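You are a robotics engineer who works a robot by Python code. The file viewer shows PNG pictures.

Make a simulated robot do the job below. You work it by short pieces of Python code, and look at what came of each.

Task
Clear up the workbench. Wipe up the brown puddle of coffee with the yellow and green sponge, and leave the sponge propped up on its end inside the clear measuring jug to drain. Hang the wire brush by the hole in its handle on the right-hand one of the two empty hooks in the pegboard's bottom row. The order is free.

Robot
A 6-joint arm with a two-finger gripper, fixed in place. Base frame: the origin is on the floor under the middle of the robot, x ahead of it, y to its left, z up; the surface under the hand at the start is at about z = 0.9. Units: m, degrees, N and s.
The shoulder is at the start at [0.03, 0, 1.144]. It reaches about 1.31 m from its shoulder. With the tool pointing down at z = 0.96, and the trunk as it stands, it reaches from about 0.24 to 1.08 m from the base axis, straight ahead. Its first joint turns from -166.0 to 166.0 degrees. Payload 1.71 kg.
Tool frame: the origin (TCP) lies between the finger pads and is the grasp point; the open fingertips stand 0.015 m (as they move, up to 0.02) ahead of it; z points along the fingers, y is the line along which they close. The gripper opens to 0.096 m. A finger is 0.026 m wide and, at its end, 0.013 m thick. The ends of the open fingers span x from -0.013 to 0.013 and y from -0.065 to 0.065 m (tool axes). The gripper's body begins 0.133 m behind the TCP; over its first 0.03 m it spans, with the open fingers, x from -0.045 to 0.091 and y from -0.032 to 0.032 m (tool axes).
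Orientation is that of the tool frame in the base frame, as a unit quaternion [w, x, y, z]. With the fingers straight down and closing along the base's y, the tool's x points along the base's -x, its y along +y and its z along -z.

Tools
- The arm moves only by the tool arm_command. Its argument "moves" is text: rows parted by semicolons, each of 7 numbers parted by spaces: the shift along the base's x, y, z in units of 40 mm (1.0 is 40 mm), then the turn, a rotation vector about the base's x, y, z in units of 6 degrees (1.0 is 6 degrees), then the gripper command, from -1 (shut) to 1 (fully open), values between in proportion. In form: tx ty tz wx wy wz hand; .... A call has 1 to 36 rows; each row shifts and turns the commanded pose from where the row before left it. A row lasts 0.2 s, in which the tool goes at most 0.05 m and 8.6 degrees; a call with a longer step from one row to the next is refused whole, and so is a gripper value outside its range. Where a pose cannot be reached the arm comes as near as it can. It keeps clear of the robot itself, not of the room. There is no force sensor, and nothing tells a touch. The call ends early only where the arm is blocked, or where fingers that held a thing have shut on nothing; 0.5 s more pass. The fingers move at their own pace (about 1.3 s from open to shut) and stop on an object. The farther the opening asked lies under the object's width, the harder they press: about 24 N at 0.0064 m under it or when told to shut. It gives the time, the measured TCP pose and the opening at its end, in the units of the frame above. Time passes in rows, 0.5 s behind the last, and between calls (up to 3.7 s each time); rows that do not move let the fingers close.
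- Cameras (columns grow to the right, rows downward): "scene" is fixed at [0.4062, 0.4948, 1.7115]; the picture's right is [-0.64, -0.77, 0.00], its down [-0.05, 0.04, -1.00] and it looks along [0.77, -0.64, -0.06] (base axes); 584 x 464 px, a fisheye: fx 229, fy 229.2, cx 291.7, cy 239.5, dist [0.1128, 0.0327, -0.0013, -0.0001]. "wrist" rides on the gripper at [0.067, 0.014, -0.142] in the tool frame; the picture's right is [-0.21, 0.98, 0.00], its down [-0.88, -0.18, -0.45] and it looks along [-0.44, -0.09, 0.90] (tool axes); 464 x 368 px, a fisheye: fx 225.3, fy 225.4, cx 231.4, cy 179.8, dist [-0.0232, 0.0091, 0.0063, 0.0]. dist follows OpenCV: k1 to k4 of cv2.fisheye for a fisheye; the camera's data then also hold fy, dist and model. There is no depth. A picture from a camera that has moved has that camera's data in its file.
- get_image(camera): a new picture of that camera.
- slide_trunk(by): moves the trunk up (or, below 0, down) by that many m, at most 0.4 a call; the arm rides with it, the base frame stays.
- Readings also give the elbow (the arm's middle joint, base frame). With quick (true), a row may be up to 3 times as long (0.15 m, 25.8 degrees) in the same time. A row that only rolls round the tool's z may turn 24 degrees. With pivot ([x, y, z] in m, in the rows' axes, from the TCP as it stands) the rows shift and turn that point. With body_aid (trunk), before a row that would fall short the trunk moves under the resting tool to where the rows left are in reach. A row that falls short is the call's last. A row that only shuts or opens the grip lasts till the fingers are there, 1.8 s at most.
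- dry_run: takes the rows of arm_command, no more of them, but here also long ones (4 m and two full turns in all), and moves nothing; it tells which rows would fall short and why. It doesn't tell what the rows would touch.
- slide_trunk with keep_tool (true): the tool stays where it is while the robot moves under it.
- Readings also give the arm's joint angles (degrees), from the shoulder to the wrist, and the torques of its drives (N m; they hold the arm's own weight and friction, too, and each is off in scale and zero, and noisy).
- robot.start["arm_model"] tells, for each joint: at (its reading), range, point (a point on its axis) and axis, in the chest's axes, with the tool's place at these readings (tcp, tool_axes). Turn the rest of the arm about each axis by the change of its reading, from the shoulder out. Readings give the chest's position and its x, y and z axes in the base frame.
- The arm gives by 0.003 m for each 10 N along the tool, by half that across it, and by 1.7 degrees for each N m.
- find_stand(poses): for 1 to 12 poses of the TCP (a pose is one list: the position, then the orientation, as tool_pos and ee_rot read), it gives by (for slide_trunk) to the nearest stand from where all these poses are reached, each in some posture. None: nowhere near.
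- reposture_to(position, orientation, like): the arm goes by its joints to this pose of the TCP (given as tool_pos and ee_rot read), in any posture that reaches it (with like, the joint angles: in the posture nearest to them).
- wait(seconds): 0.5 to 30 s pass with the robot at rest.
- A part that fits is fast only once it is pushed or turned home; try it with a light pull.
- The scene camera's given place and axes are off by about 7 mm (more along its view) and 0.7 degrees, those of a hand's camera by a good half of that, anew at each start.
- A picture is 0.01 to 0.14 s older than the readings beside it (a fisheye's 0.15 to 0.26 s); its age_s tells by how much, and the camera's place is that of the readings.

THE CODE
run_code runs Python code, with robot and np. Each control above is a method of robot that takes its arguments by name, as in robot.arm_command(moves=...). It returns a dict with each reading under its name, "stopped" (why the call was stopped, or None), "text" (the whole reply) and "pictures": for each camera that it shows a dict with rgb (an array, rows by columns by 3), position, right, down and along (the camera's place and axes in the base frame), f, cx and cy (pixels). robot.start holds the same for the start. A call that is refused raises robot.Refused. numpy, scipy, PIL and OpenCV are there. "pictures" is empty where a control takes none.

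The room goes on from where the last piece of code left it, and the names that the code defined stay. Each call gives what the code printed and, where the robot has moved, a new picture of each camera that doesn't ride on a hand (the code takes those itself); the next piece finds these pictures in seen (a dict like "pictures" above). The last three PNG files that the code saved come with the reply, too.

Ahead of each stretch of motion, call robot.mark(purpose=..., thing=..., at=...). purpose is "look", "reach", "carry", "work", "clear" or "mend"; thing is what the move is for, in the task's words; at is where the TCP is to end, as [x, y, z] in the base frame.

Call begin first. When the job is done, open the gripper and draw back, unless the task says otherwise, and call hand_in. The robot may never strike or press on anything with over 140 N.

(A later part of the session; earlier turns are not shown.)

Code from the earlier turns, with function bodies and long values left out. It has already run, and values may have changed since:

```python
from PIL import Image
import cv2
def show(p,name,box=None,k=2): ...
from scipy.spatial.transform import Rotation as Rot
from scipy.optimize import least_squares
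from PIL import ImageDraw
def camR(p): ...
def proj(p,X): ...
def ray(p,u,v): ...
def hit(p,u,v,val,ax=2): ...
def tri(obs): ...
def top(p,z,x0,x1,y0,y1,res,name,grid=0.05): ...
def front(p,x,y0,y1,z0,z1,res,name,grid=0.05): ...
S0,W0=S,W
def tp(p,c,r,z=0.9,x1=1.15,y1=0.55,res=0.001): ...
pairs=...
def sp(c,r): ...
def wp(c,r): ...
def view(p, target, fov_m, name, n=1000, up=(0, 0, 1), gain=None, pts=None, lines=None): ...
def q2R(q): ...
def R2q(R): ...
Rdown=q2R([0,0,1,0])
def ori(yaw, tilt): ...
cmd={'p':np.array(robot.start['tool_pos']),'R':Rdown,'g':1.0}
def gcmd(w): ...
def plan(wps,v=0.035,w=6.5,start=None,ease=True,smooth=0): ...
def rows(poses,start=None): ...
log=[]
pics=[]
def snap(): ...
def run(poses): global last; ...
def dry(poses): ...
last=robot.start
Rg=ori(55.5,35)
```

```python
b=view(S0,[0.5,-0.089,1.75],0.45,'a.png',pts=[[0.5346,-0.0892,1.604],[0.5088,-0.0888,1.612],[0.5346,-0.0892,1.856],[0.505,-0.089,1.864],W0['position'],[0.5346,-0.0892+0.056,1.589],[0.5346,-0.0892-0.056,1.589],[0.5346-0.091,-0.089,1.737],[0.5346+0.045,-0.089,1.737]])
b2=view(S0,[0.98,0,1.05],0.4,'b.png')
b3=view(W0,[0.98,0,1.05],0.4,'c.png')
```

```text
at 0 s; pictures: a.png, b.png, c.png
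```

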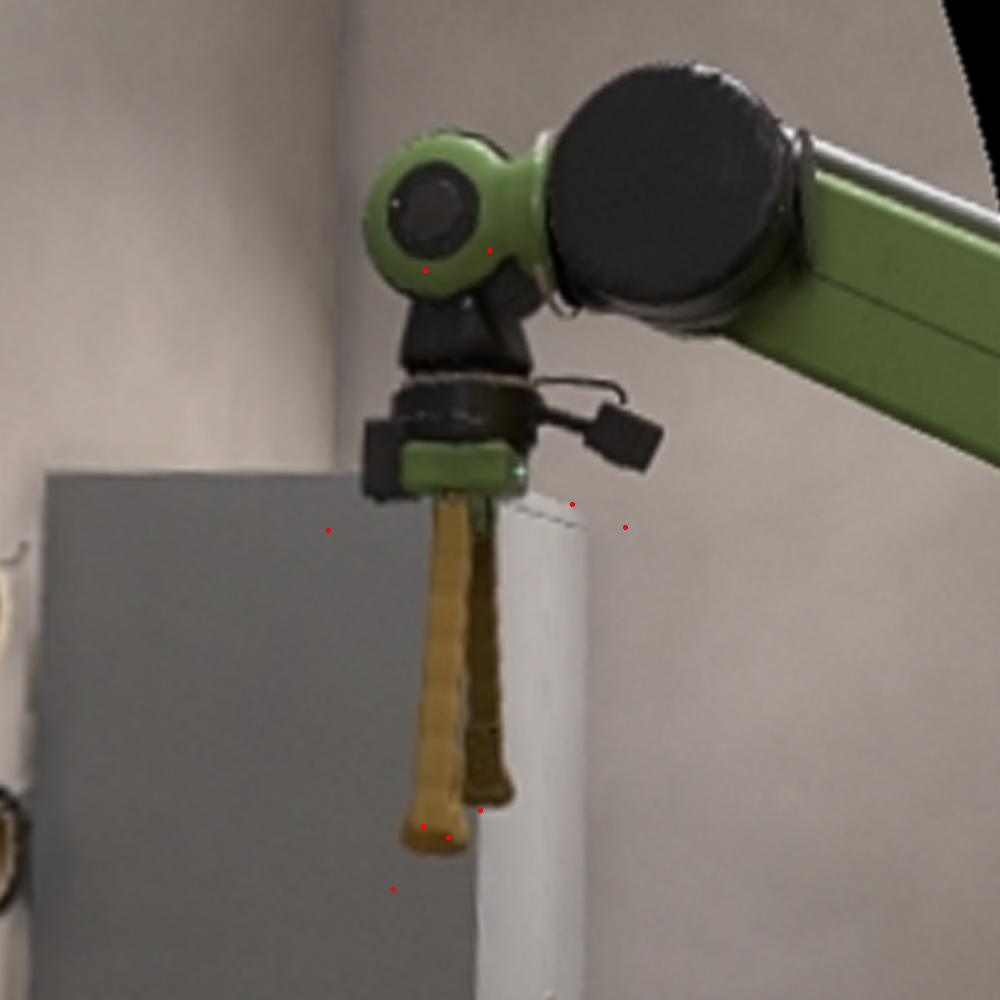

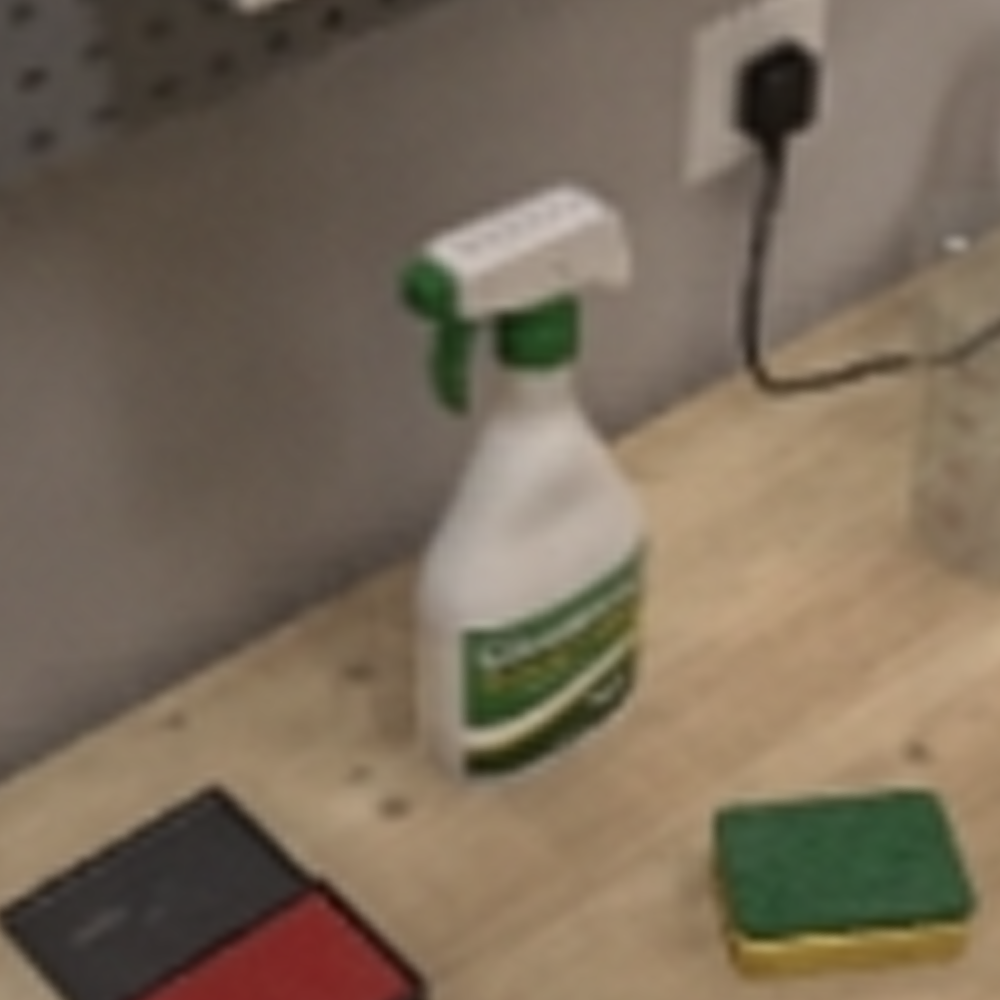

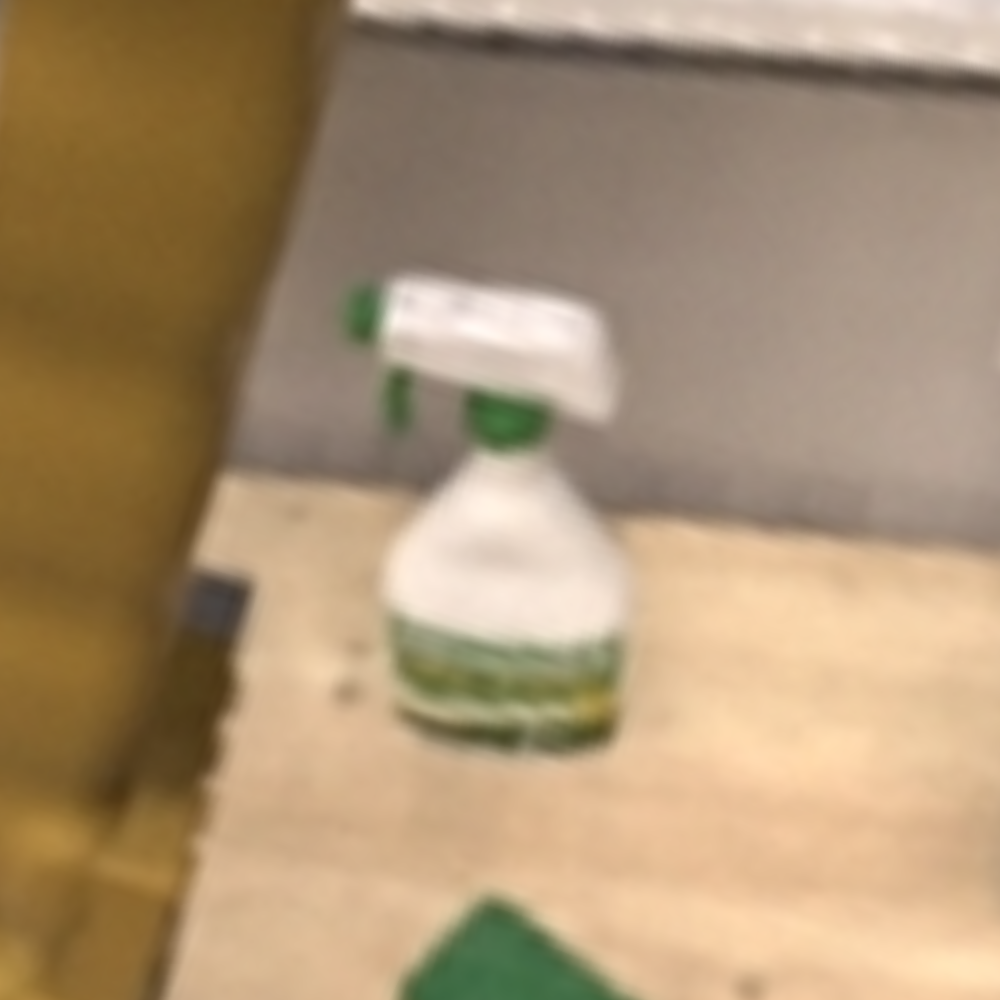

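```python
robot.mark(purpose='reach',thing='yellow and green sponge',at=[0.826,-0.033,0.93])
run(plan([([0.63,-0.072,1.38],ori(18,9),1)]));W1=snap()
run(plan([([0.74,-0.05,1.13],ori(42,20),1)]));W2=snap()
show(W1,'a.png',None,3);show(W2,'b.png',None,3)
for p in pics: print(p['tR'].inv().apply(p['position']-p['tp']),p['tR'].inv().apply(camR(p)).ravel())
```

```text
rows 8 stopped None t 2.6 pos [0.6279, -0.0711, 1.3805] err [-0.0021  0.0009  0.0005] rot err [-0.13  0.27 -0.11] gap 0.096
  joints [5.5, 6.1, 0.0, 90.2, -3.6, 97.6, -23.6] torq [0.72, -22.01, 0.35, -17.59, 0.03, 0.07, -0.12] chest [0.018, 0.0, 1.1435]
rows 9 stopped None t 4.9 pos [0.7368, -0.048, 1.1327] err [-0.0032  0.002   0.0027] rot err [-0.21  0.42  0.26] gap 0.096
  joints [-0.8, 28.3, 0.0, 116.0, -13.7, 104.3, -43.0] torq [0.94, -32.97, 0.32, -16.08, -0.17, 0.22, -0.07] chest [0.0181, 0.0002, 1.1435]
[ 0.0687  0.0139 -0.1428] [-0.2067  0.9784  0.0028 -0.8767 -0.1839 -0.4444 -0.4343 -0.0943  0.8958]
[ 0.0671  0.0136 -0.1422] [-0.2047  0.9787 -0.0012 -0.876  -0.1837 -0.446  -0.4368 -0.0903  0.8951]
[ 0.0675  0.0149 -0.1431] [-0.2087  0.9781 -0.0006 -0.875  -0.187  -0.4465 -0.4368 -0.0927  0.8948]
at 5 s; pictures: scene, a.png, b.png
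```

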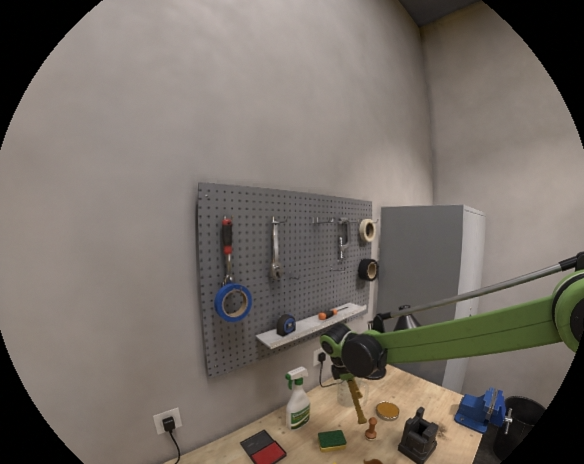

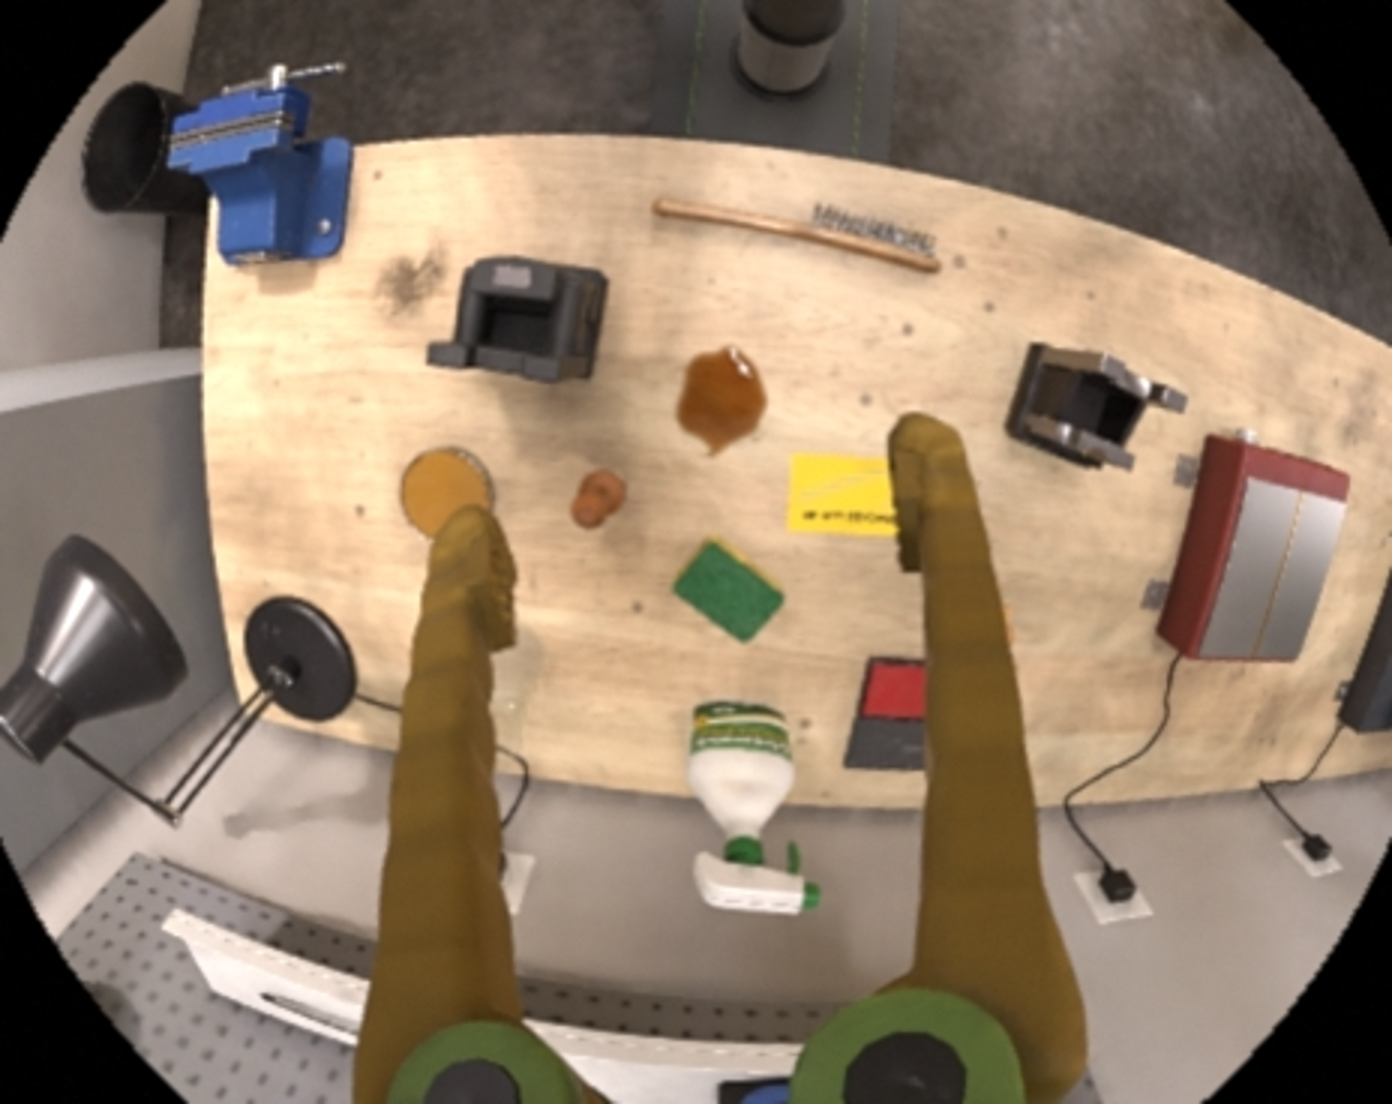

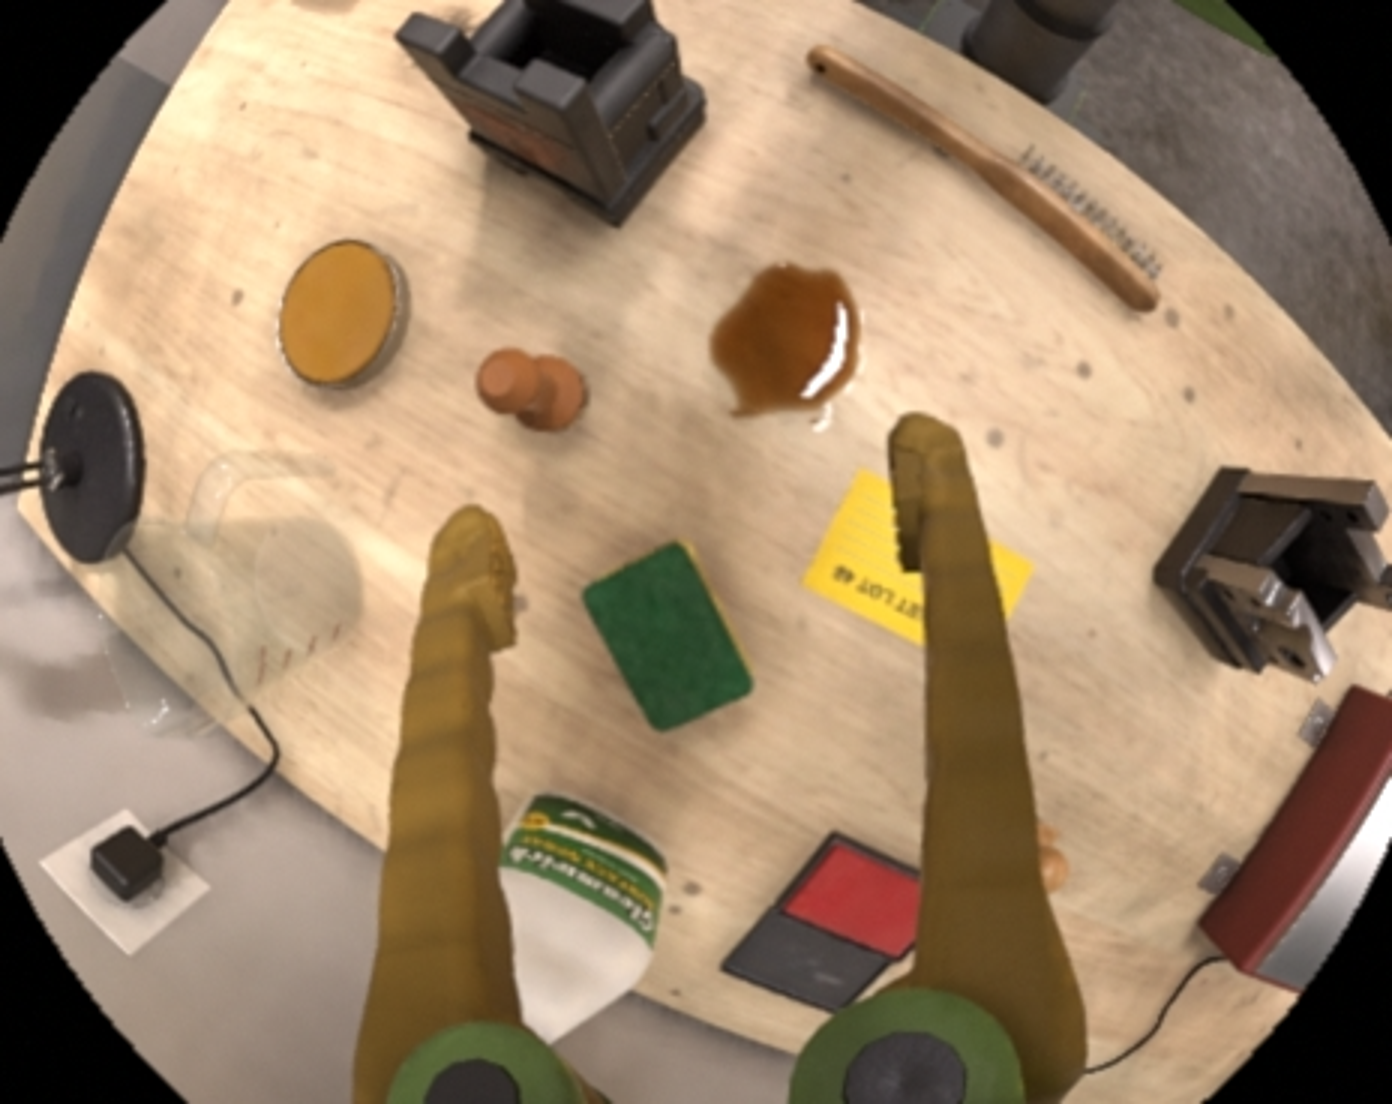

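```python
r=robot.get_image(camera='wrist');print(r['text']);W2b=r['pictures']['wrist']
print(W2b['position']-W2['position'],camR(W2b)-camR(W2))
def gray(p): return cv2.cvtColor(np.asarray(p['rgb']).astype(np.uint8),cv2.COLOR_RGB2GRAY).astype(np.float32)
print(cv2.phaseCorrelate(gray(W2)[20:140,100:380],gray(W2b)[20:140,100:380]))
for i,p in enumerate([W1,W2b]): top(p,0.9,0.35,1.15,-0.55,0.45,0.0008,f't{i}.png')
```

```text
taken
[0. 0. 0.] [[0. 0. 0.]
 [0. 0. 0.]
 [0. 0. 0.]]
((0.013978269863287096, -0.01881080388900358), 1.0059055754431971)
at 5 s; pictures: t0.png, t1.png
```

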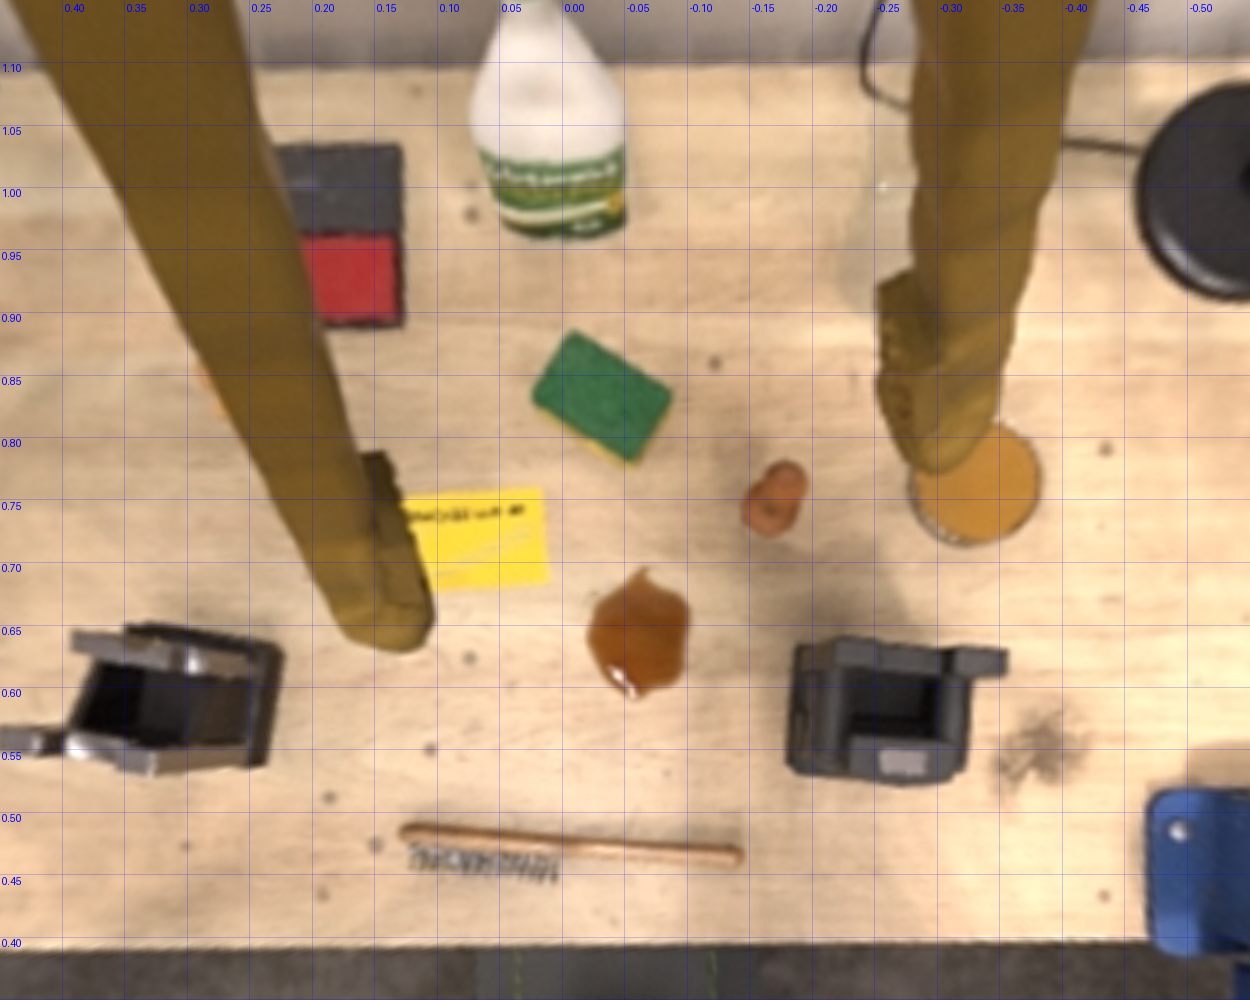

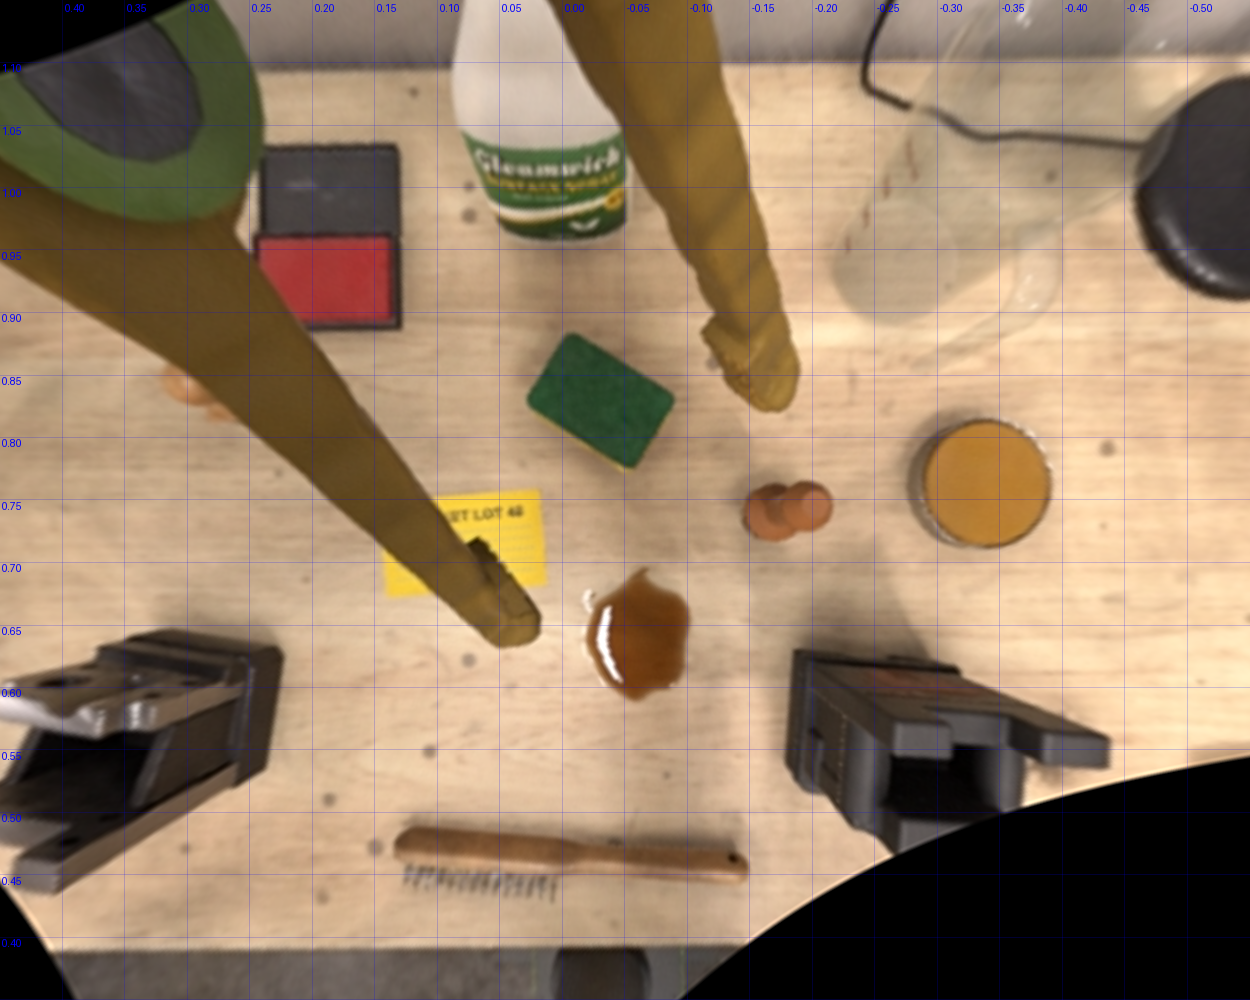

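```python
knots=np.array([(0.622,0.074),(0.549,0.106),(0.510,0.186),(0.472,0.149),(0.433,0.191),(0.471,0.301),(0.977,0.074),(0.859,-0.121),(0.790,-0.436),(0.432,-0.434),(1.076,0.118),(0.529,-0.083)])
def samp(p,X,img=None):
    uv=proj(p,X).astype(np.float32);return cv2.remap(gray(p) if img is None else img,uv[...,0],uv[...,1],cv2.INTER_CUBIC)
def blob(p,c,e1=(1,0,0),e2=(0,1,0),rad=0.008,sig=0.003,res=0.0004,thr=1.5):
    n=int((rad+5*sig)/res);g=np.arange(-n,n+1)*res
    X=np.array(c)+g[:,None,None]*np.array(e1)+g[None,:,None]*np.array(e2)
    a=samp(p,X)
    d=cv2.GaussianBlur(a,(0,0),2*sig/res)-cv2.GaussianBlur(a,(0,0),sig/res)
    m=np.hypot(g[:,None],g[None])<rad
    i,j=np.unravel_index(np.argmax(np.where(m,d,-1e9)),d.shape)
    if d[i,j]<thr or np.hypot(g[i],g[j])>rad-2*res: return None
    di=(d[i-1,j]-d[i+1,j])/(2*(d[i-1,j]-2*d[i,j]+d[i+1,j]));dj=(d[i,j-1]-d[i,j+1])/(2*(d[i,j-1]-2*d[i,j]+d[i,j+1]))
    P=X[i,j]+di*res*np.array(e1)+dj*res*np.array(e2)
    rr=np.hypot(g[:,None]-g[i],g[None]-g[j]);ring=a[(rr>3*sig)&(rr<4*sig)]
    return P,proj(p,P),d[i,j],ring.std()/ring.mean(),ring.mean()
obs=[] # (pic, id, uv)
def addknots(p,pc=None,rad=0.009):
    for k,c in enumerate(knots):
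        b=blob(pc or p,[*c,0.9],rad=rad)
        if b and b[3]<0.05 and b[4]>125: obs.append((p,('k',k),b[1]));print(k,(b[0][:2]-c).round(4),round(b[2],1),end=' | ')
    print()
for p in (W0,W1,W2): addknots(p)
def corr(p,he,e=None):
    R=camR(p);q=dict(p)
    U,_,Vt=np.linalg.svd(R);R=U@Vt
    pos=np.asarray(p['position'])+he[:3]@R;Rn=Rot.from_rotvec(he[3:6]).as_matrix()@R
    if e is not None: pos=pos+e[:3];Rn=Rot.from_rotvec(e[3:6]).as_matrix()@Rn
    q['position']=pos;q['right'],q['down'],q['along']=Rn;return q
def BA():
    global HE,ZT,EE
    ps=[];[ps.append(o[0]) for o in obs if not any(o[0] is q for q in ps)]
    K=len(knots)
    def f(x):
        he=x[:6];zt=x[6];kk=x[7:7+2*K].reshape(-1,2);E=x[7+2*K:].reshape(-1,6)
        r=[he[:3]/0.003,he[3:]/0.006,[(zt-0.9)/0.01],(kk-knots).ravel()/0.05,E[:,:3].ravel()/0.0007,E[:,3:].ravel()/0.002]
        for i,p in enumerate(ps):
            q=corr(p,he,E[i]);o=[o for o in obs if o[0] is p]
            X=np.array([[*kk[a[1][1]],zt] for a in o]);r.append((proj(q,X)-np.array([a[2] for a in o])).ravel()/0.2)
        return np.concatenate(r)
    s=least_squares(f,np.r_[np.zeros(6),0.9,knots.ravel(),np.zeros(6*len(ps))],loss='soft_l1',f_scale=2,x_scale=0.001)
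    sd=np.sqrt(np.diag(np.linalg.inv(s.jac.T@s.jac)))
    HE=s.x[:6];ZT=s.x[6];EE=s.x[7+2*K:].reshape(-1,6)
    print('cost',s.cost,len(s.fun),'HE',HE,'sd',sd[:7],'zt',ZT);print(EE)
    for i,p in enumerate(ps): p['e']=EE[i]
    return s
s=BA()
def C(p): return corr(p,HE,p.get('e'))
def w3(p,c,r,k=3): return (C(p),(c+.5)/k-.5,(r+.5)/k-.5)
print('nozzle',tri([w3(W0,894,682),w3(W1,812,895)]))
print('stamp',tri([w3(W0,672,465),w3(W1,590,508),w3(W2,503,380)]))
print('blk',tri([w3(W0,545,401),w3(W1,446,353),w3(W2,430,34)]))
print('blk2',tri([w3(W1,542,364),w3(W2,548,83)]))
```

```text
0 [-0.0017 -0.0021] 14.1 | 1 [-0.0012 -0.0025] 17.9 | 2 [-0.0001 -0.0029] 14.9 | 3 [-0.0003 -0.0023] 14.5 | 4 [-0.0004 -0.0016] 10.8 | 5 [ 0.     -0.0034] 8.4 | 6 [-0.0049 -0.0044] 14.4 | 7 [-0.0044 -0.0026] 13.7 | 9 [-0.0011  0.0005] 11.5 | 11 [-0.0003 -0.0019] 3.6 | 
0 [0.0018 0.0005] 21.6 | 1 [ 0.0014 -0.0001] 25.9 | 2 [0.0023 0.0006] 20.8 | 3 [0.0019 0.0008] 19.5 | 4 [0.0011 0.0011] 14.5 | 5 [0.0022 0.0005] 13.2 | 6 [ 0.0013 -0.001 ] 21.1 | 7 [ 0.0009 -0.0007] 19.8 | 8 [0.0004 0.0016] 24.6 | 9 [0.0015 0.0008] 20.3 | 10 [ 0.0013 -0.0009] 8.2 | 11 [ 0.0024 -0.0003] 6.9 | 
0 [0.0004 0.0014] 22.9 | 1 [0.     0.0006] 27.2 | 2 [0.0007 0.0011] 23.0 | 3 [0.0004 0.0014] 20.1 | 4 [-0.0008  0.0014] 15.2 | 5 [0.0004 0.0007] 14.5 | 6 [0.0005 0.0011] 25.0 | 8 [0.001  0.0004] 25.8 | 10 [0.0005 0.0014] 13.9 | 11 [ 0.0013 -0.0001] 8.9 | 
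cost 4.080275847172373 113 HE [ 0.0009 -0.0009  0.0009  0.0016 -0.0037 -0.0013] sd [0.0025 0.0025 0.0029 0.0032 0.0025 0.0057 0.0031] zt 0.9042630959334446
[[ 0.0001  0.      0.0004  0.0011 -0.0014  0.0006]
 [-0.      0.0001 -0.0008 -0.0012  0.0006  0.0009]
 [-0.     -0.0001  0.0002  0.0003  0.0004 -0.0017]]
nozzle (array([0.9672, 0.0504, 1.1701]), [array([ 0.1, -0.1]), array([-0.2,  0.1])])
stamp (array([ 0.7357, -0.1593,  0.9862]), [array([-0.5,  0.7]), array([-0.1,  0.2]), array([ 2.5, -0.6])])
blk (array([ 0.6104, -0.2704,  1.0436]), [array([-0.2,  0. ]), array([0.3, 0.2]), array([ 0.1, -0.2])])
blk2 (array([ 0.6149, -0.1953,  1.0436]), [array([-0.6,  0.4]), array([ 1.2, -0.1])])
at 5 s; pictures: none, as the robot has not moved
```

```python
def greenrect(p,z,c=(0.826,-0.032),h=0.08,res=0.00025):
    a=top(C(p),z,c[0]-h,c[0]+h,c[1]-h,c[1]+h,res,None,0).astype(np.float32)
    m=((a[...,0]<125)&(a[...,1]>a[...,0]-4)).astype(np.uint8)
    cs,_=cv2.findContours(m,cv2.RETR_EXTERNAL,cv2.CHAIN_APPROX_NONE);cn=max(cs,key=cv2.contourArea)
    (cx,cy),(w_,h_),an=cv2.minAreaRect(cn)
    return np.array([c[0]+h-cy*res,c[1]+h-cx*res,w_*res,h_*res,an])
for z in (0.925,0.932,0.94):
    for p in (W0,W1,W2): print(z,greenrect(p,z))
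def circ(c,r,z): t=np.linspace(0,2*np.pi,40);return np.stack([c[0]+r*np.cos(t),c[1]+r*np.sin(t),z+0*t],1)
J=(0.934,-0.262)
bj=view(C(W2),[0.93,-0.27,0.98],0.28,'a.png',gain=2.5,pts=np.r_[circ(J,0.046,0.904),circ(J,0.055,1.045)])
view(C(W0),[0.93,-0.27,0.98],0.28,'b.png',gain=2.5,pts=np.r_[circ(J,0.046,0.904),circ(J,0.055,1.045)])
view(C(W2),[0.47,0,0.915],0.3,'c.png',n=1200)
```

```text
0.925 [ 0.8211 -0.0303  0.0958  0.0637 32.6192]
0.925 [ 0.8217 -0.0302  0.0961  0.0656 32.3073]
0.925 [ 0.8217 -0.0296  0.0974  0.0664 32.2547]
0.932 [ 0.8181 -0.0307  0.095   0.063  32.5209]
0.932 [ 0.8189 -0.0306  0.0951  0.0648 32.3073]
0.932 [ 0.8196 -0.0299  0.0955  0.0651 32.2077]
0.94 [ 0.8146 -0.0311  0.0939  0.0625 32.5971]
0.94 [ 0.8157 -0.0312  0.0939  0.064  32.3881]
0.94 [ 0.8173 -0.0303  0.0933  0.0636 32.3196]
at 5 s; pictures: a.png, b.png, c.png
```

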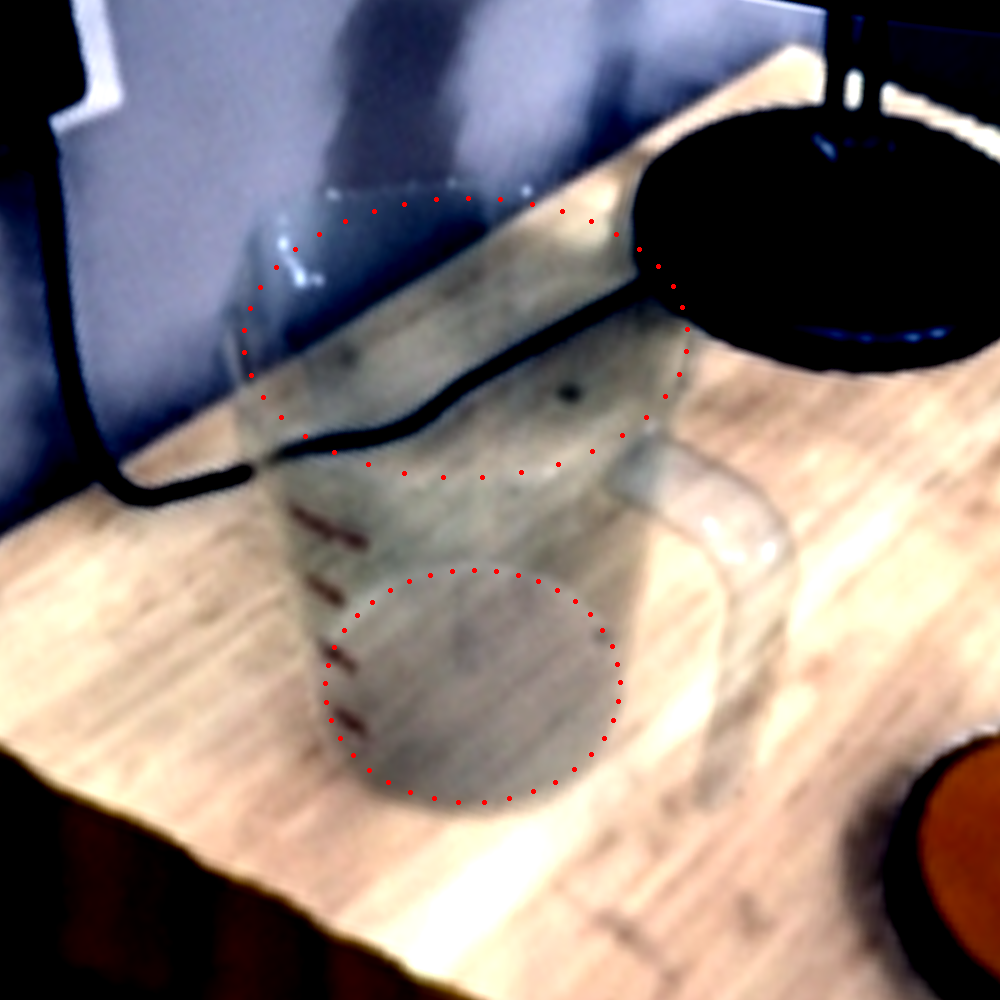

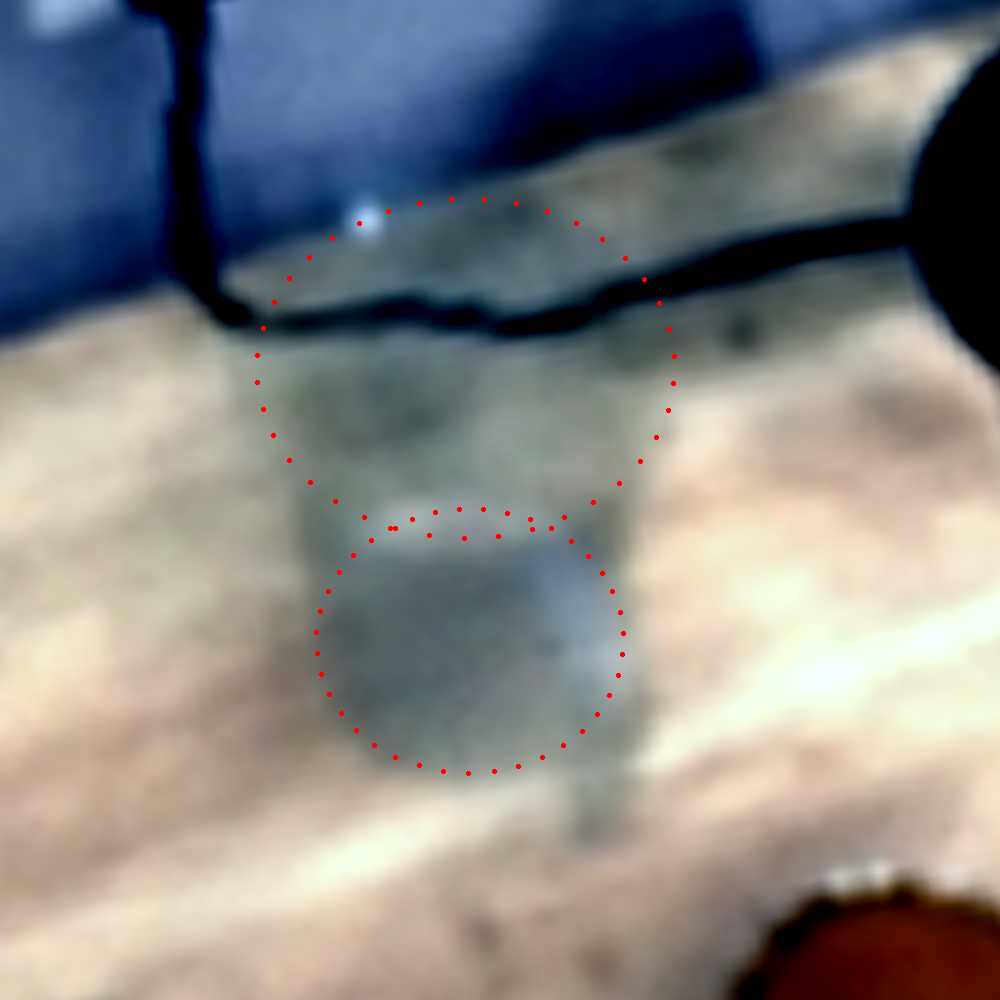

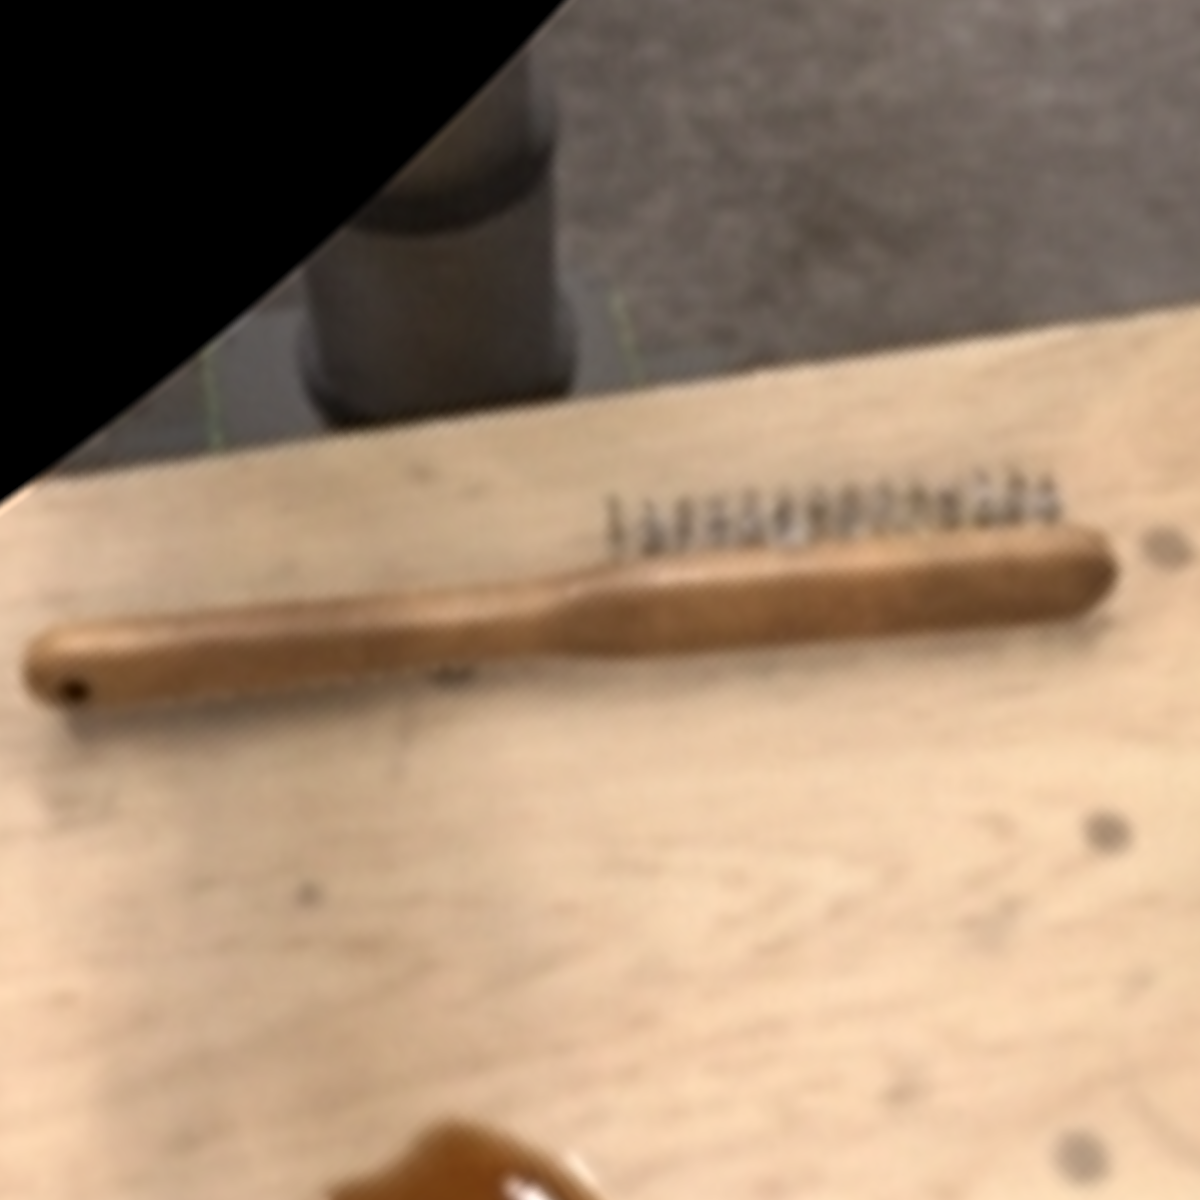

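```python
yawS=57.7;hS=np.array([-np.cos(np.radians(yawS)),-np.sin(np.radians(yawS)),0])
Rg=ori(yawS,27);gS=np.array([0.820,-0.030,0.928])-0.010*hS
run(plan([([0.805,-0.027,1.02],ori(56,26),1),(gS+[0,0,0.045],Rg,1)],smooth=1));W3=snap()
show(W3,'a.png',None,3)
addknots(W3);s=BA()
for z in (0.925,0.932):
    for p in (W0,W1,W2,W3): print(z,greenrect(p,z))
```

```text
rows 7 stopped None t 6.7 pos [0.8214, -0.0217, 0.973] err [-0.0039 -0.0002 -0.    ] rot err [-0.55  0.16 -0.05] gap 0.096
  joints [-5.3, 47.2, 0.0, 126.3, -22.3, 105.4, -55.2] torq [0.15, -40.43, 0.32, -14.18, -0.33, 0.24, -0.08] chest [0.0181, -0.0002, 1.1435]
0 [0.0003 0.0006] 23.4 | 1 [-0.0001  0.0003] 28.3 | 7 [ 0.0007 -0.0013] 25.9 | 11 [ 0.0004 -0.0006] 9.1 | 
cost 5.496691231066113 127 HE [-0.0001 -0.      0.0005  0.0019 -0.0038 -0.0019] sd [0.0022 0.0021 0.0028 0.0025 0.0024 0.0055 0.0028] zt 0.9030593818010902
[[ 0.0001  0.0001  0.0006  0.0012 -0.0015  0.0005]
 [-0.      0.0001 -0.0008 -0.001   0.0008  0.0009]
 [ 0.     -0.0004 -0.0002  0.0002  0.0012 -0.0016]
 [-0.0001  0.0003  0.0004 -0.0001 -0.0009 -0.0001]]
0.925 [ 0.8223 -0.0313  0.0958  0.0638 32.6961]
0.925 [ 0.8231 -0.0311  0.0964  0.0656 32.3073]
0.925 [ 0.8232 -0.0305  0.0973  0.0664 32.2425]
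0.925 [ 0.8213 -0.0326  0.099   0.0677 32.3666]
0.932 [ 0.8193 -0.0316  0.0951  0.0632 32.6806]
0.932 [ 0.8203 -0.0316  0.0952  0.0649 32.3881]
0.932 [ 0.8211 -0.0308  0.0956  0.0652 32.2288]
0.932 [ 0.821  -0.0317  0.0956  0.0654 32.2756]
at 7 s; pictures: scene, a.png
```

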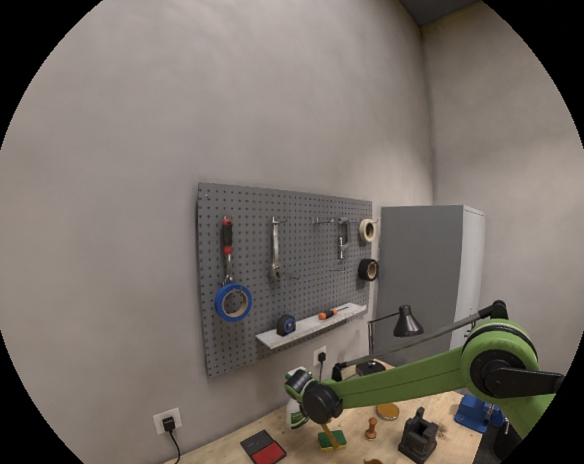

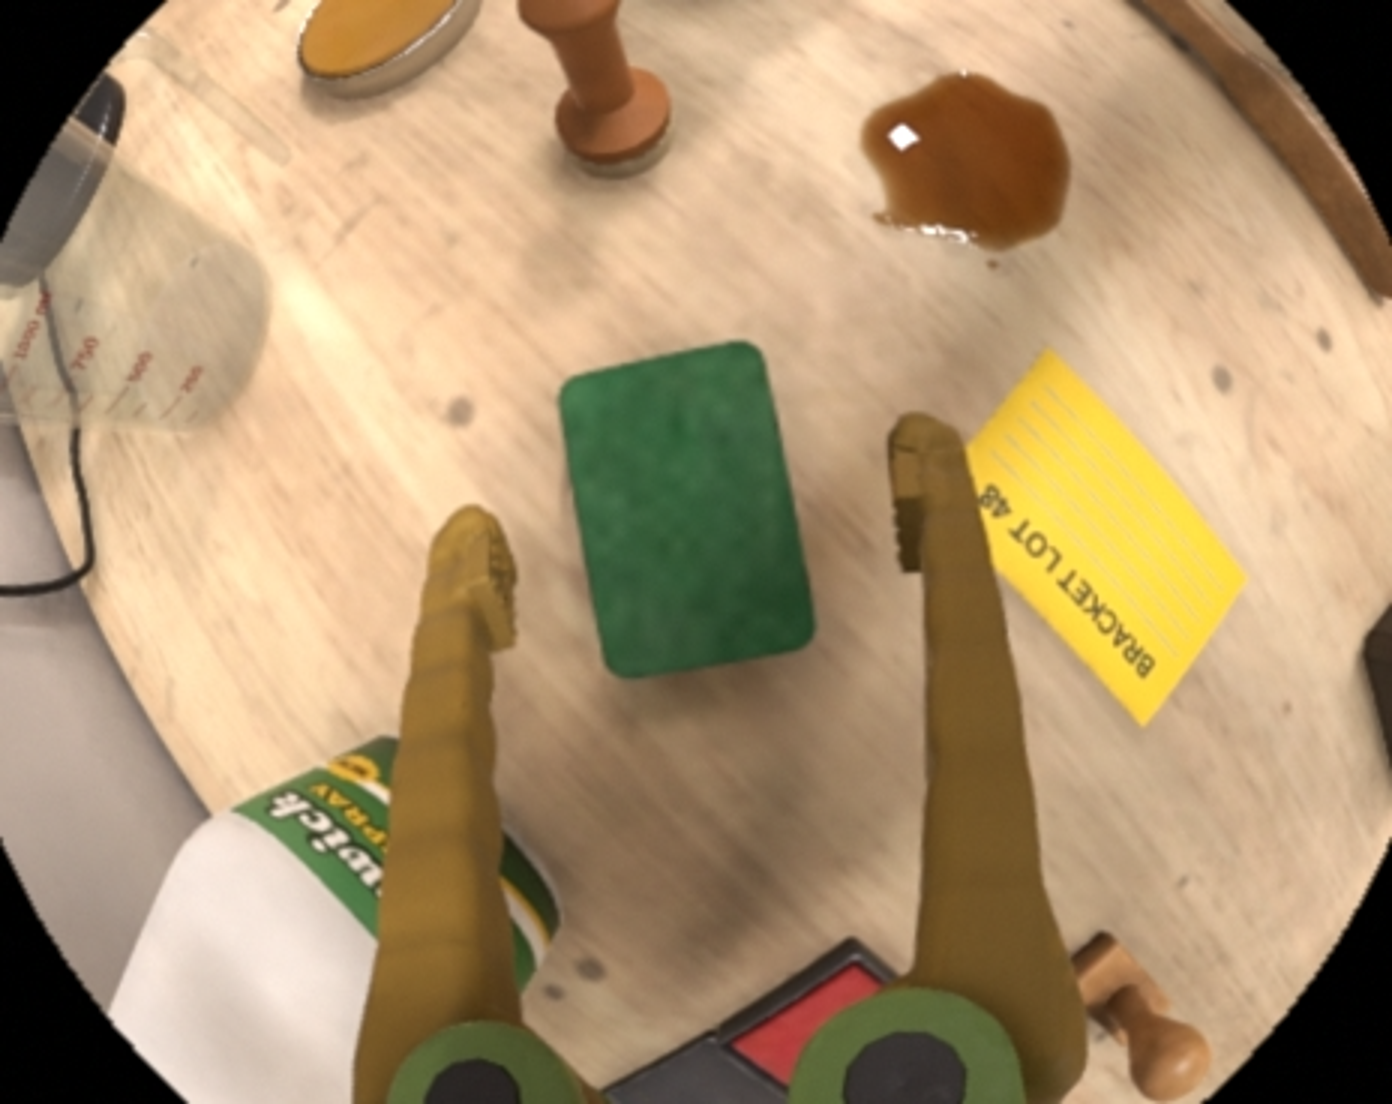

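```python
gS=np.array([0.821,-0.0317,0.9295])-0.009*hS+[0.003,0,0]
run(plan([(gS,Rg,gcmd(0.09))],v=0.02)+[[gS,Rg,gcmd(0.055)]]);W4=snap()
show(W4,'a.png',None,3)
addknots(W4);s=BA()
print(greenrect(W4,0.932))
```

```text
rows 5 stopped None t 8.6 pos [0.826, -0.0226, 0.9309] err [-0.0028  0.0015  0.0014] rot err [-0.14  0.11 -0.14] gap 0.056
  joints [-5.1, 50.5, 0.0, 129.4, -22.2, 105.3, -55.4] torq [0.03, -41.01, 0.2, -13.26, -0.28, 0.25, -0.11] chest [0.0182, 0.0, 1.1435]
0 [-0.0026  0.0022] 23.2 | 7 [ 0.0016 -0.0022] 26.3 | 
cost 7.0801218458198205 137 HE [ 0.0004  0.      0.0005  0.0021 -0.0036 -0.0024] sd [0.0021 0.002  0.0028 0.0025 0.0024 0.0055 0.0028] zt 0.9038558873442814
[[ 0.0001  0.0001  0.0004  0.0012 -0.0016  0.0007]
 [-0.      0.0001 -0.0008 -0.001   0.0008  0.0011]
 [ 0.0001 -0.0005  0.0001  0.0002  0.0011 -0.0015]
 [ 0.0001  0.0002  0.0011 -0.0002 -0.0009  0.0003]
 [-0.0003  0.0001 -0.0008  0.      0.0002 -0.001 ]]
[ 0.8187 -0.0309  0.0969  0.0649 31.6194]
at 9 s; pictures: scene, a.png
```

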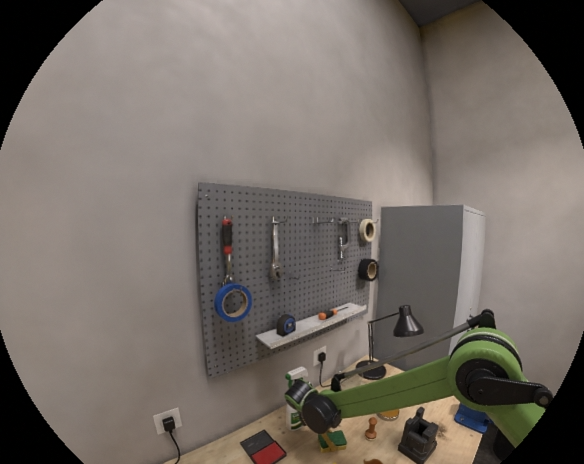

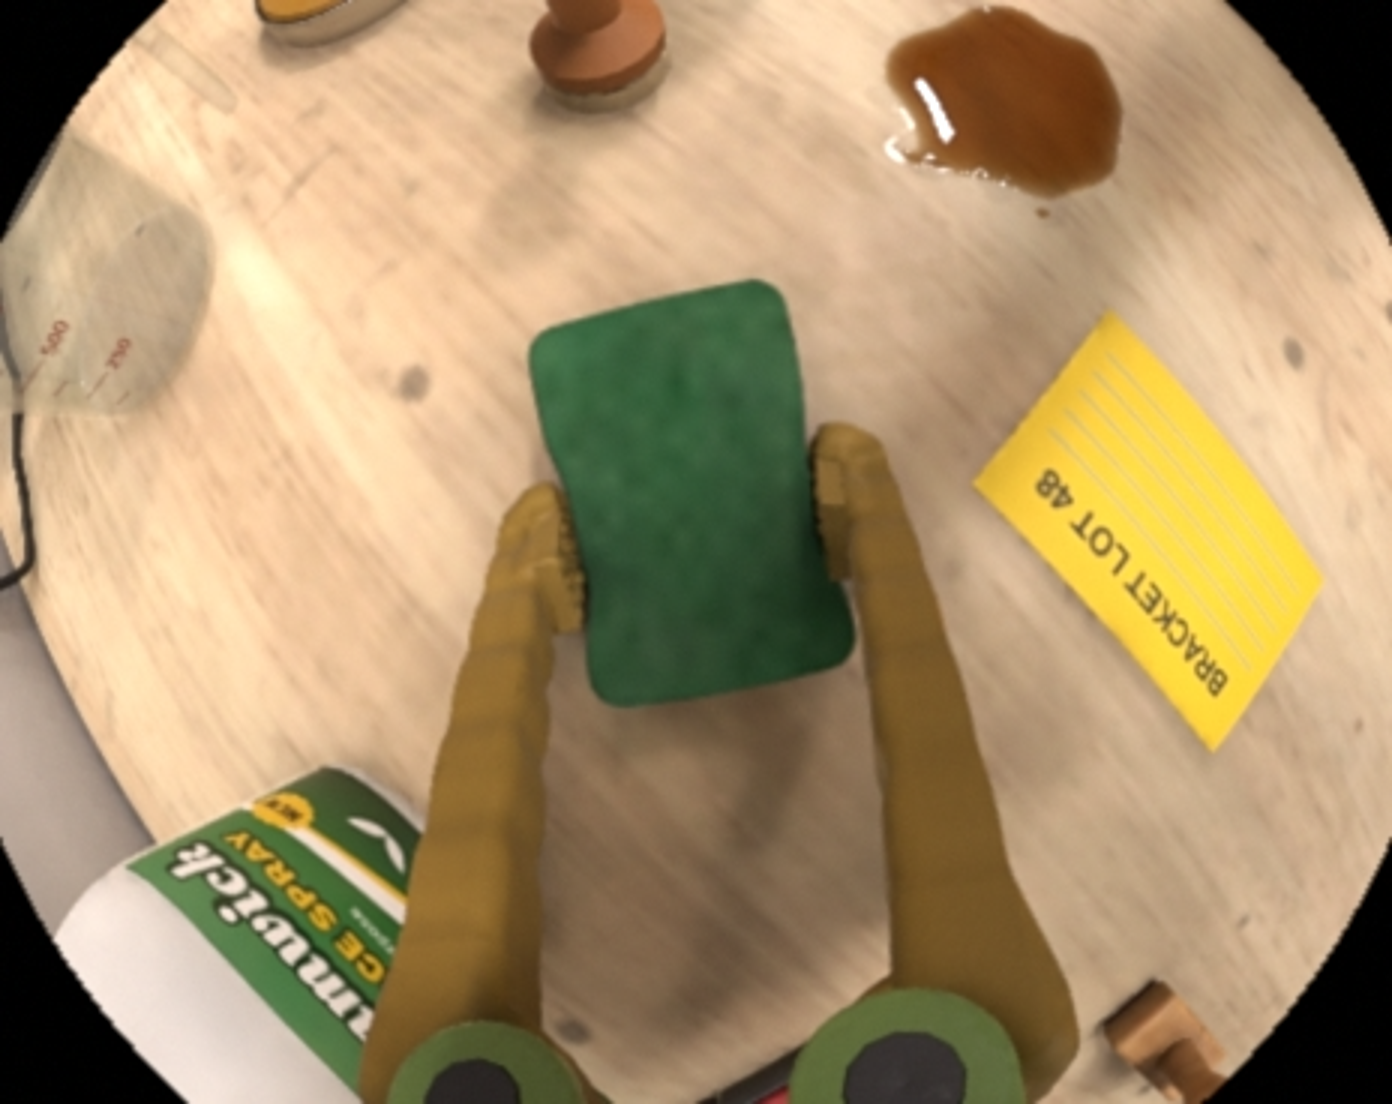

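```python
print('drop',hit(*w3(W4,1043,213),ZT),'tip',hit(*w3(W4,897,155),ZT),hit(*w3(W4,1120,120),ZT),hit(*w3(W4,995,8),ZT),hit(*w3(W4,887,70),ZT))
Rw=ori(90,27);gw=gcmd(0.051)
robot.mark(purpose='carry',thing='yellow and green sponge',at=[0.728,-0.045,0.927])
run(plan([(gS+[-0.012,0,0.02],Rg,gw),([0.742,-0.045,0.948],Rw,gw),([0.731,-0.045,0.927],Rw,gw,0.015)],v=0.025,smooth=1));W5=snap()
robot.mark(purpose='work',thing='brown puddle of coffee',at=[0.57,-0.045,0.927])
run(plan([([0.572,-0.045,0.927],Rw,gw)],v=0.012));W6=snap()
show(W5,'a.png',None,2);show(W6,'b.png',None,3)
```

```text
drop [ 0.6751 -0.023   0.9039] tip [ 0.6982 -0.0676  0.9039] [ 0.6135 -0.0283  0.9039] [ 0.6102 -0.0907  0.9039] [ 0.6721 -0.0938  0.9039]
rows 9 stopped None t 10.8 pos [0.7284, -0.0424, 0.928] err [-0.0026  0.0026  0.001 ] rot err [ 0.01 -0.1   0.27] gap 0.0498
  joints [-6.0, 38.4, 0.0, 143.6, -27.0, 91.7, -84.4] torq [0.13, -32.31, 0.34, -9.67, 0.2, 0.51, -0.11] chest [0.0182, 0.0, 1.1435]
rows 15 stopped None t 14.3 pos [0.5701, -0.0435, 0.9285] err [-0.0019  0.0015  0.0015] rot err [-0.07 -0.06  0.1 ] gap 0.0497
  joints [-7.8, 28.4, 0.0, 155.9, -26.9, 92.6, -82.7] torq [-0.17, -25.03, 0.35, -6.63, -0.02, 0.53, -0.1] chest [0.0182, 0.0, 1.1435]
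at 14 s; pictures: scene, a.png, b.png
```

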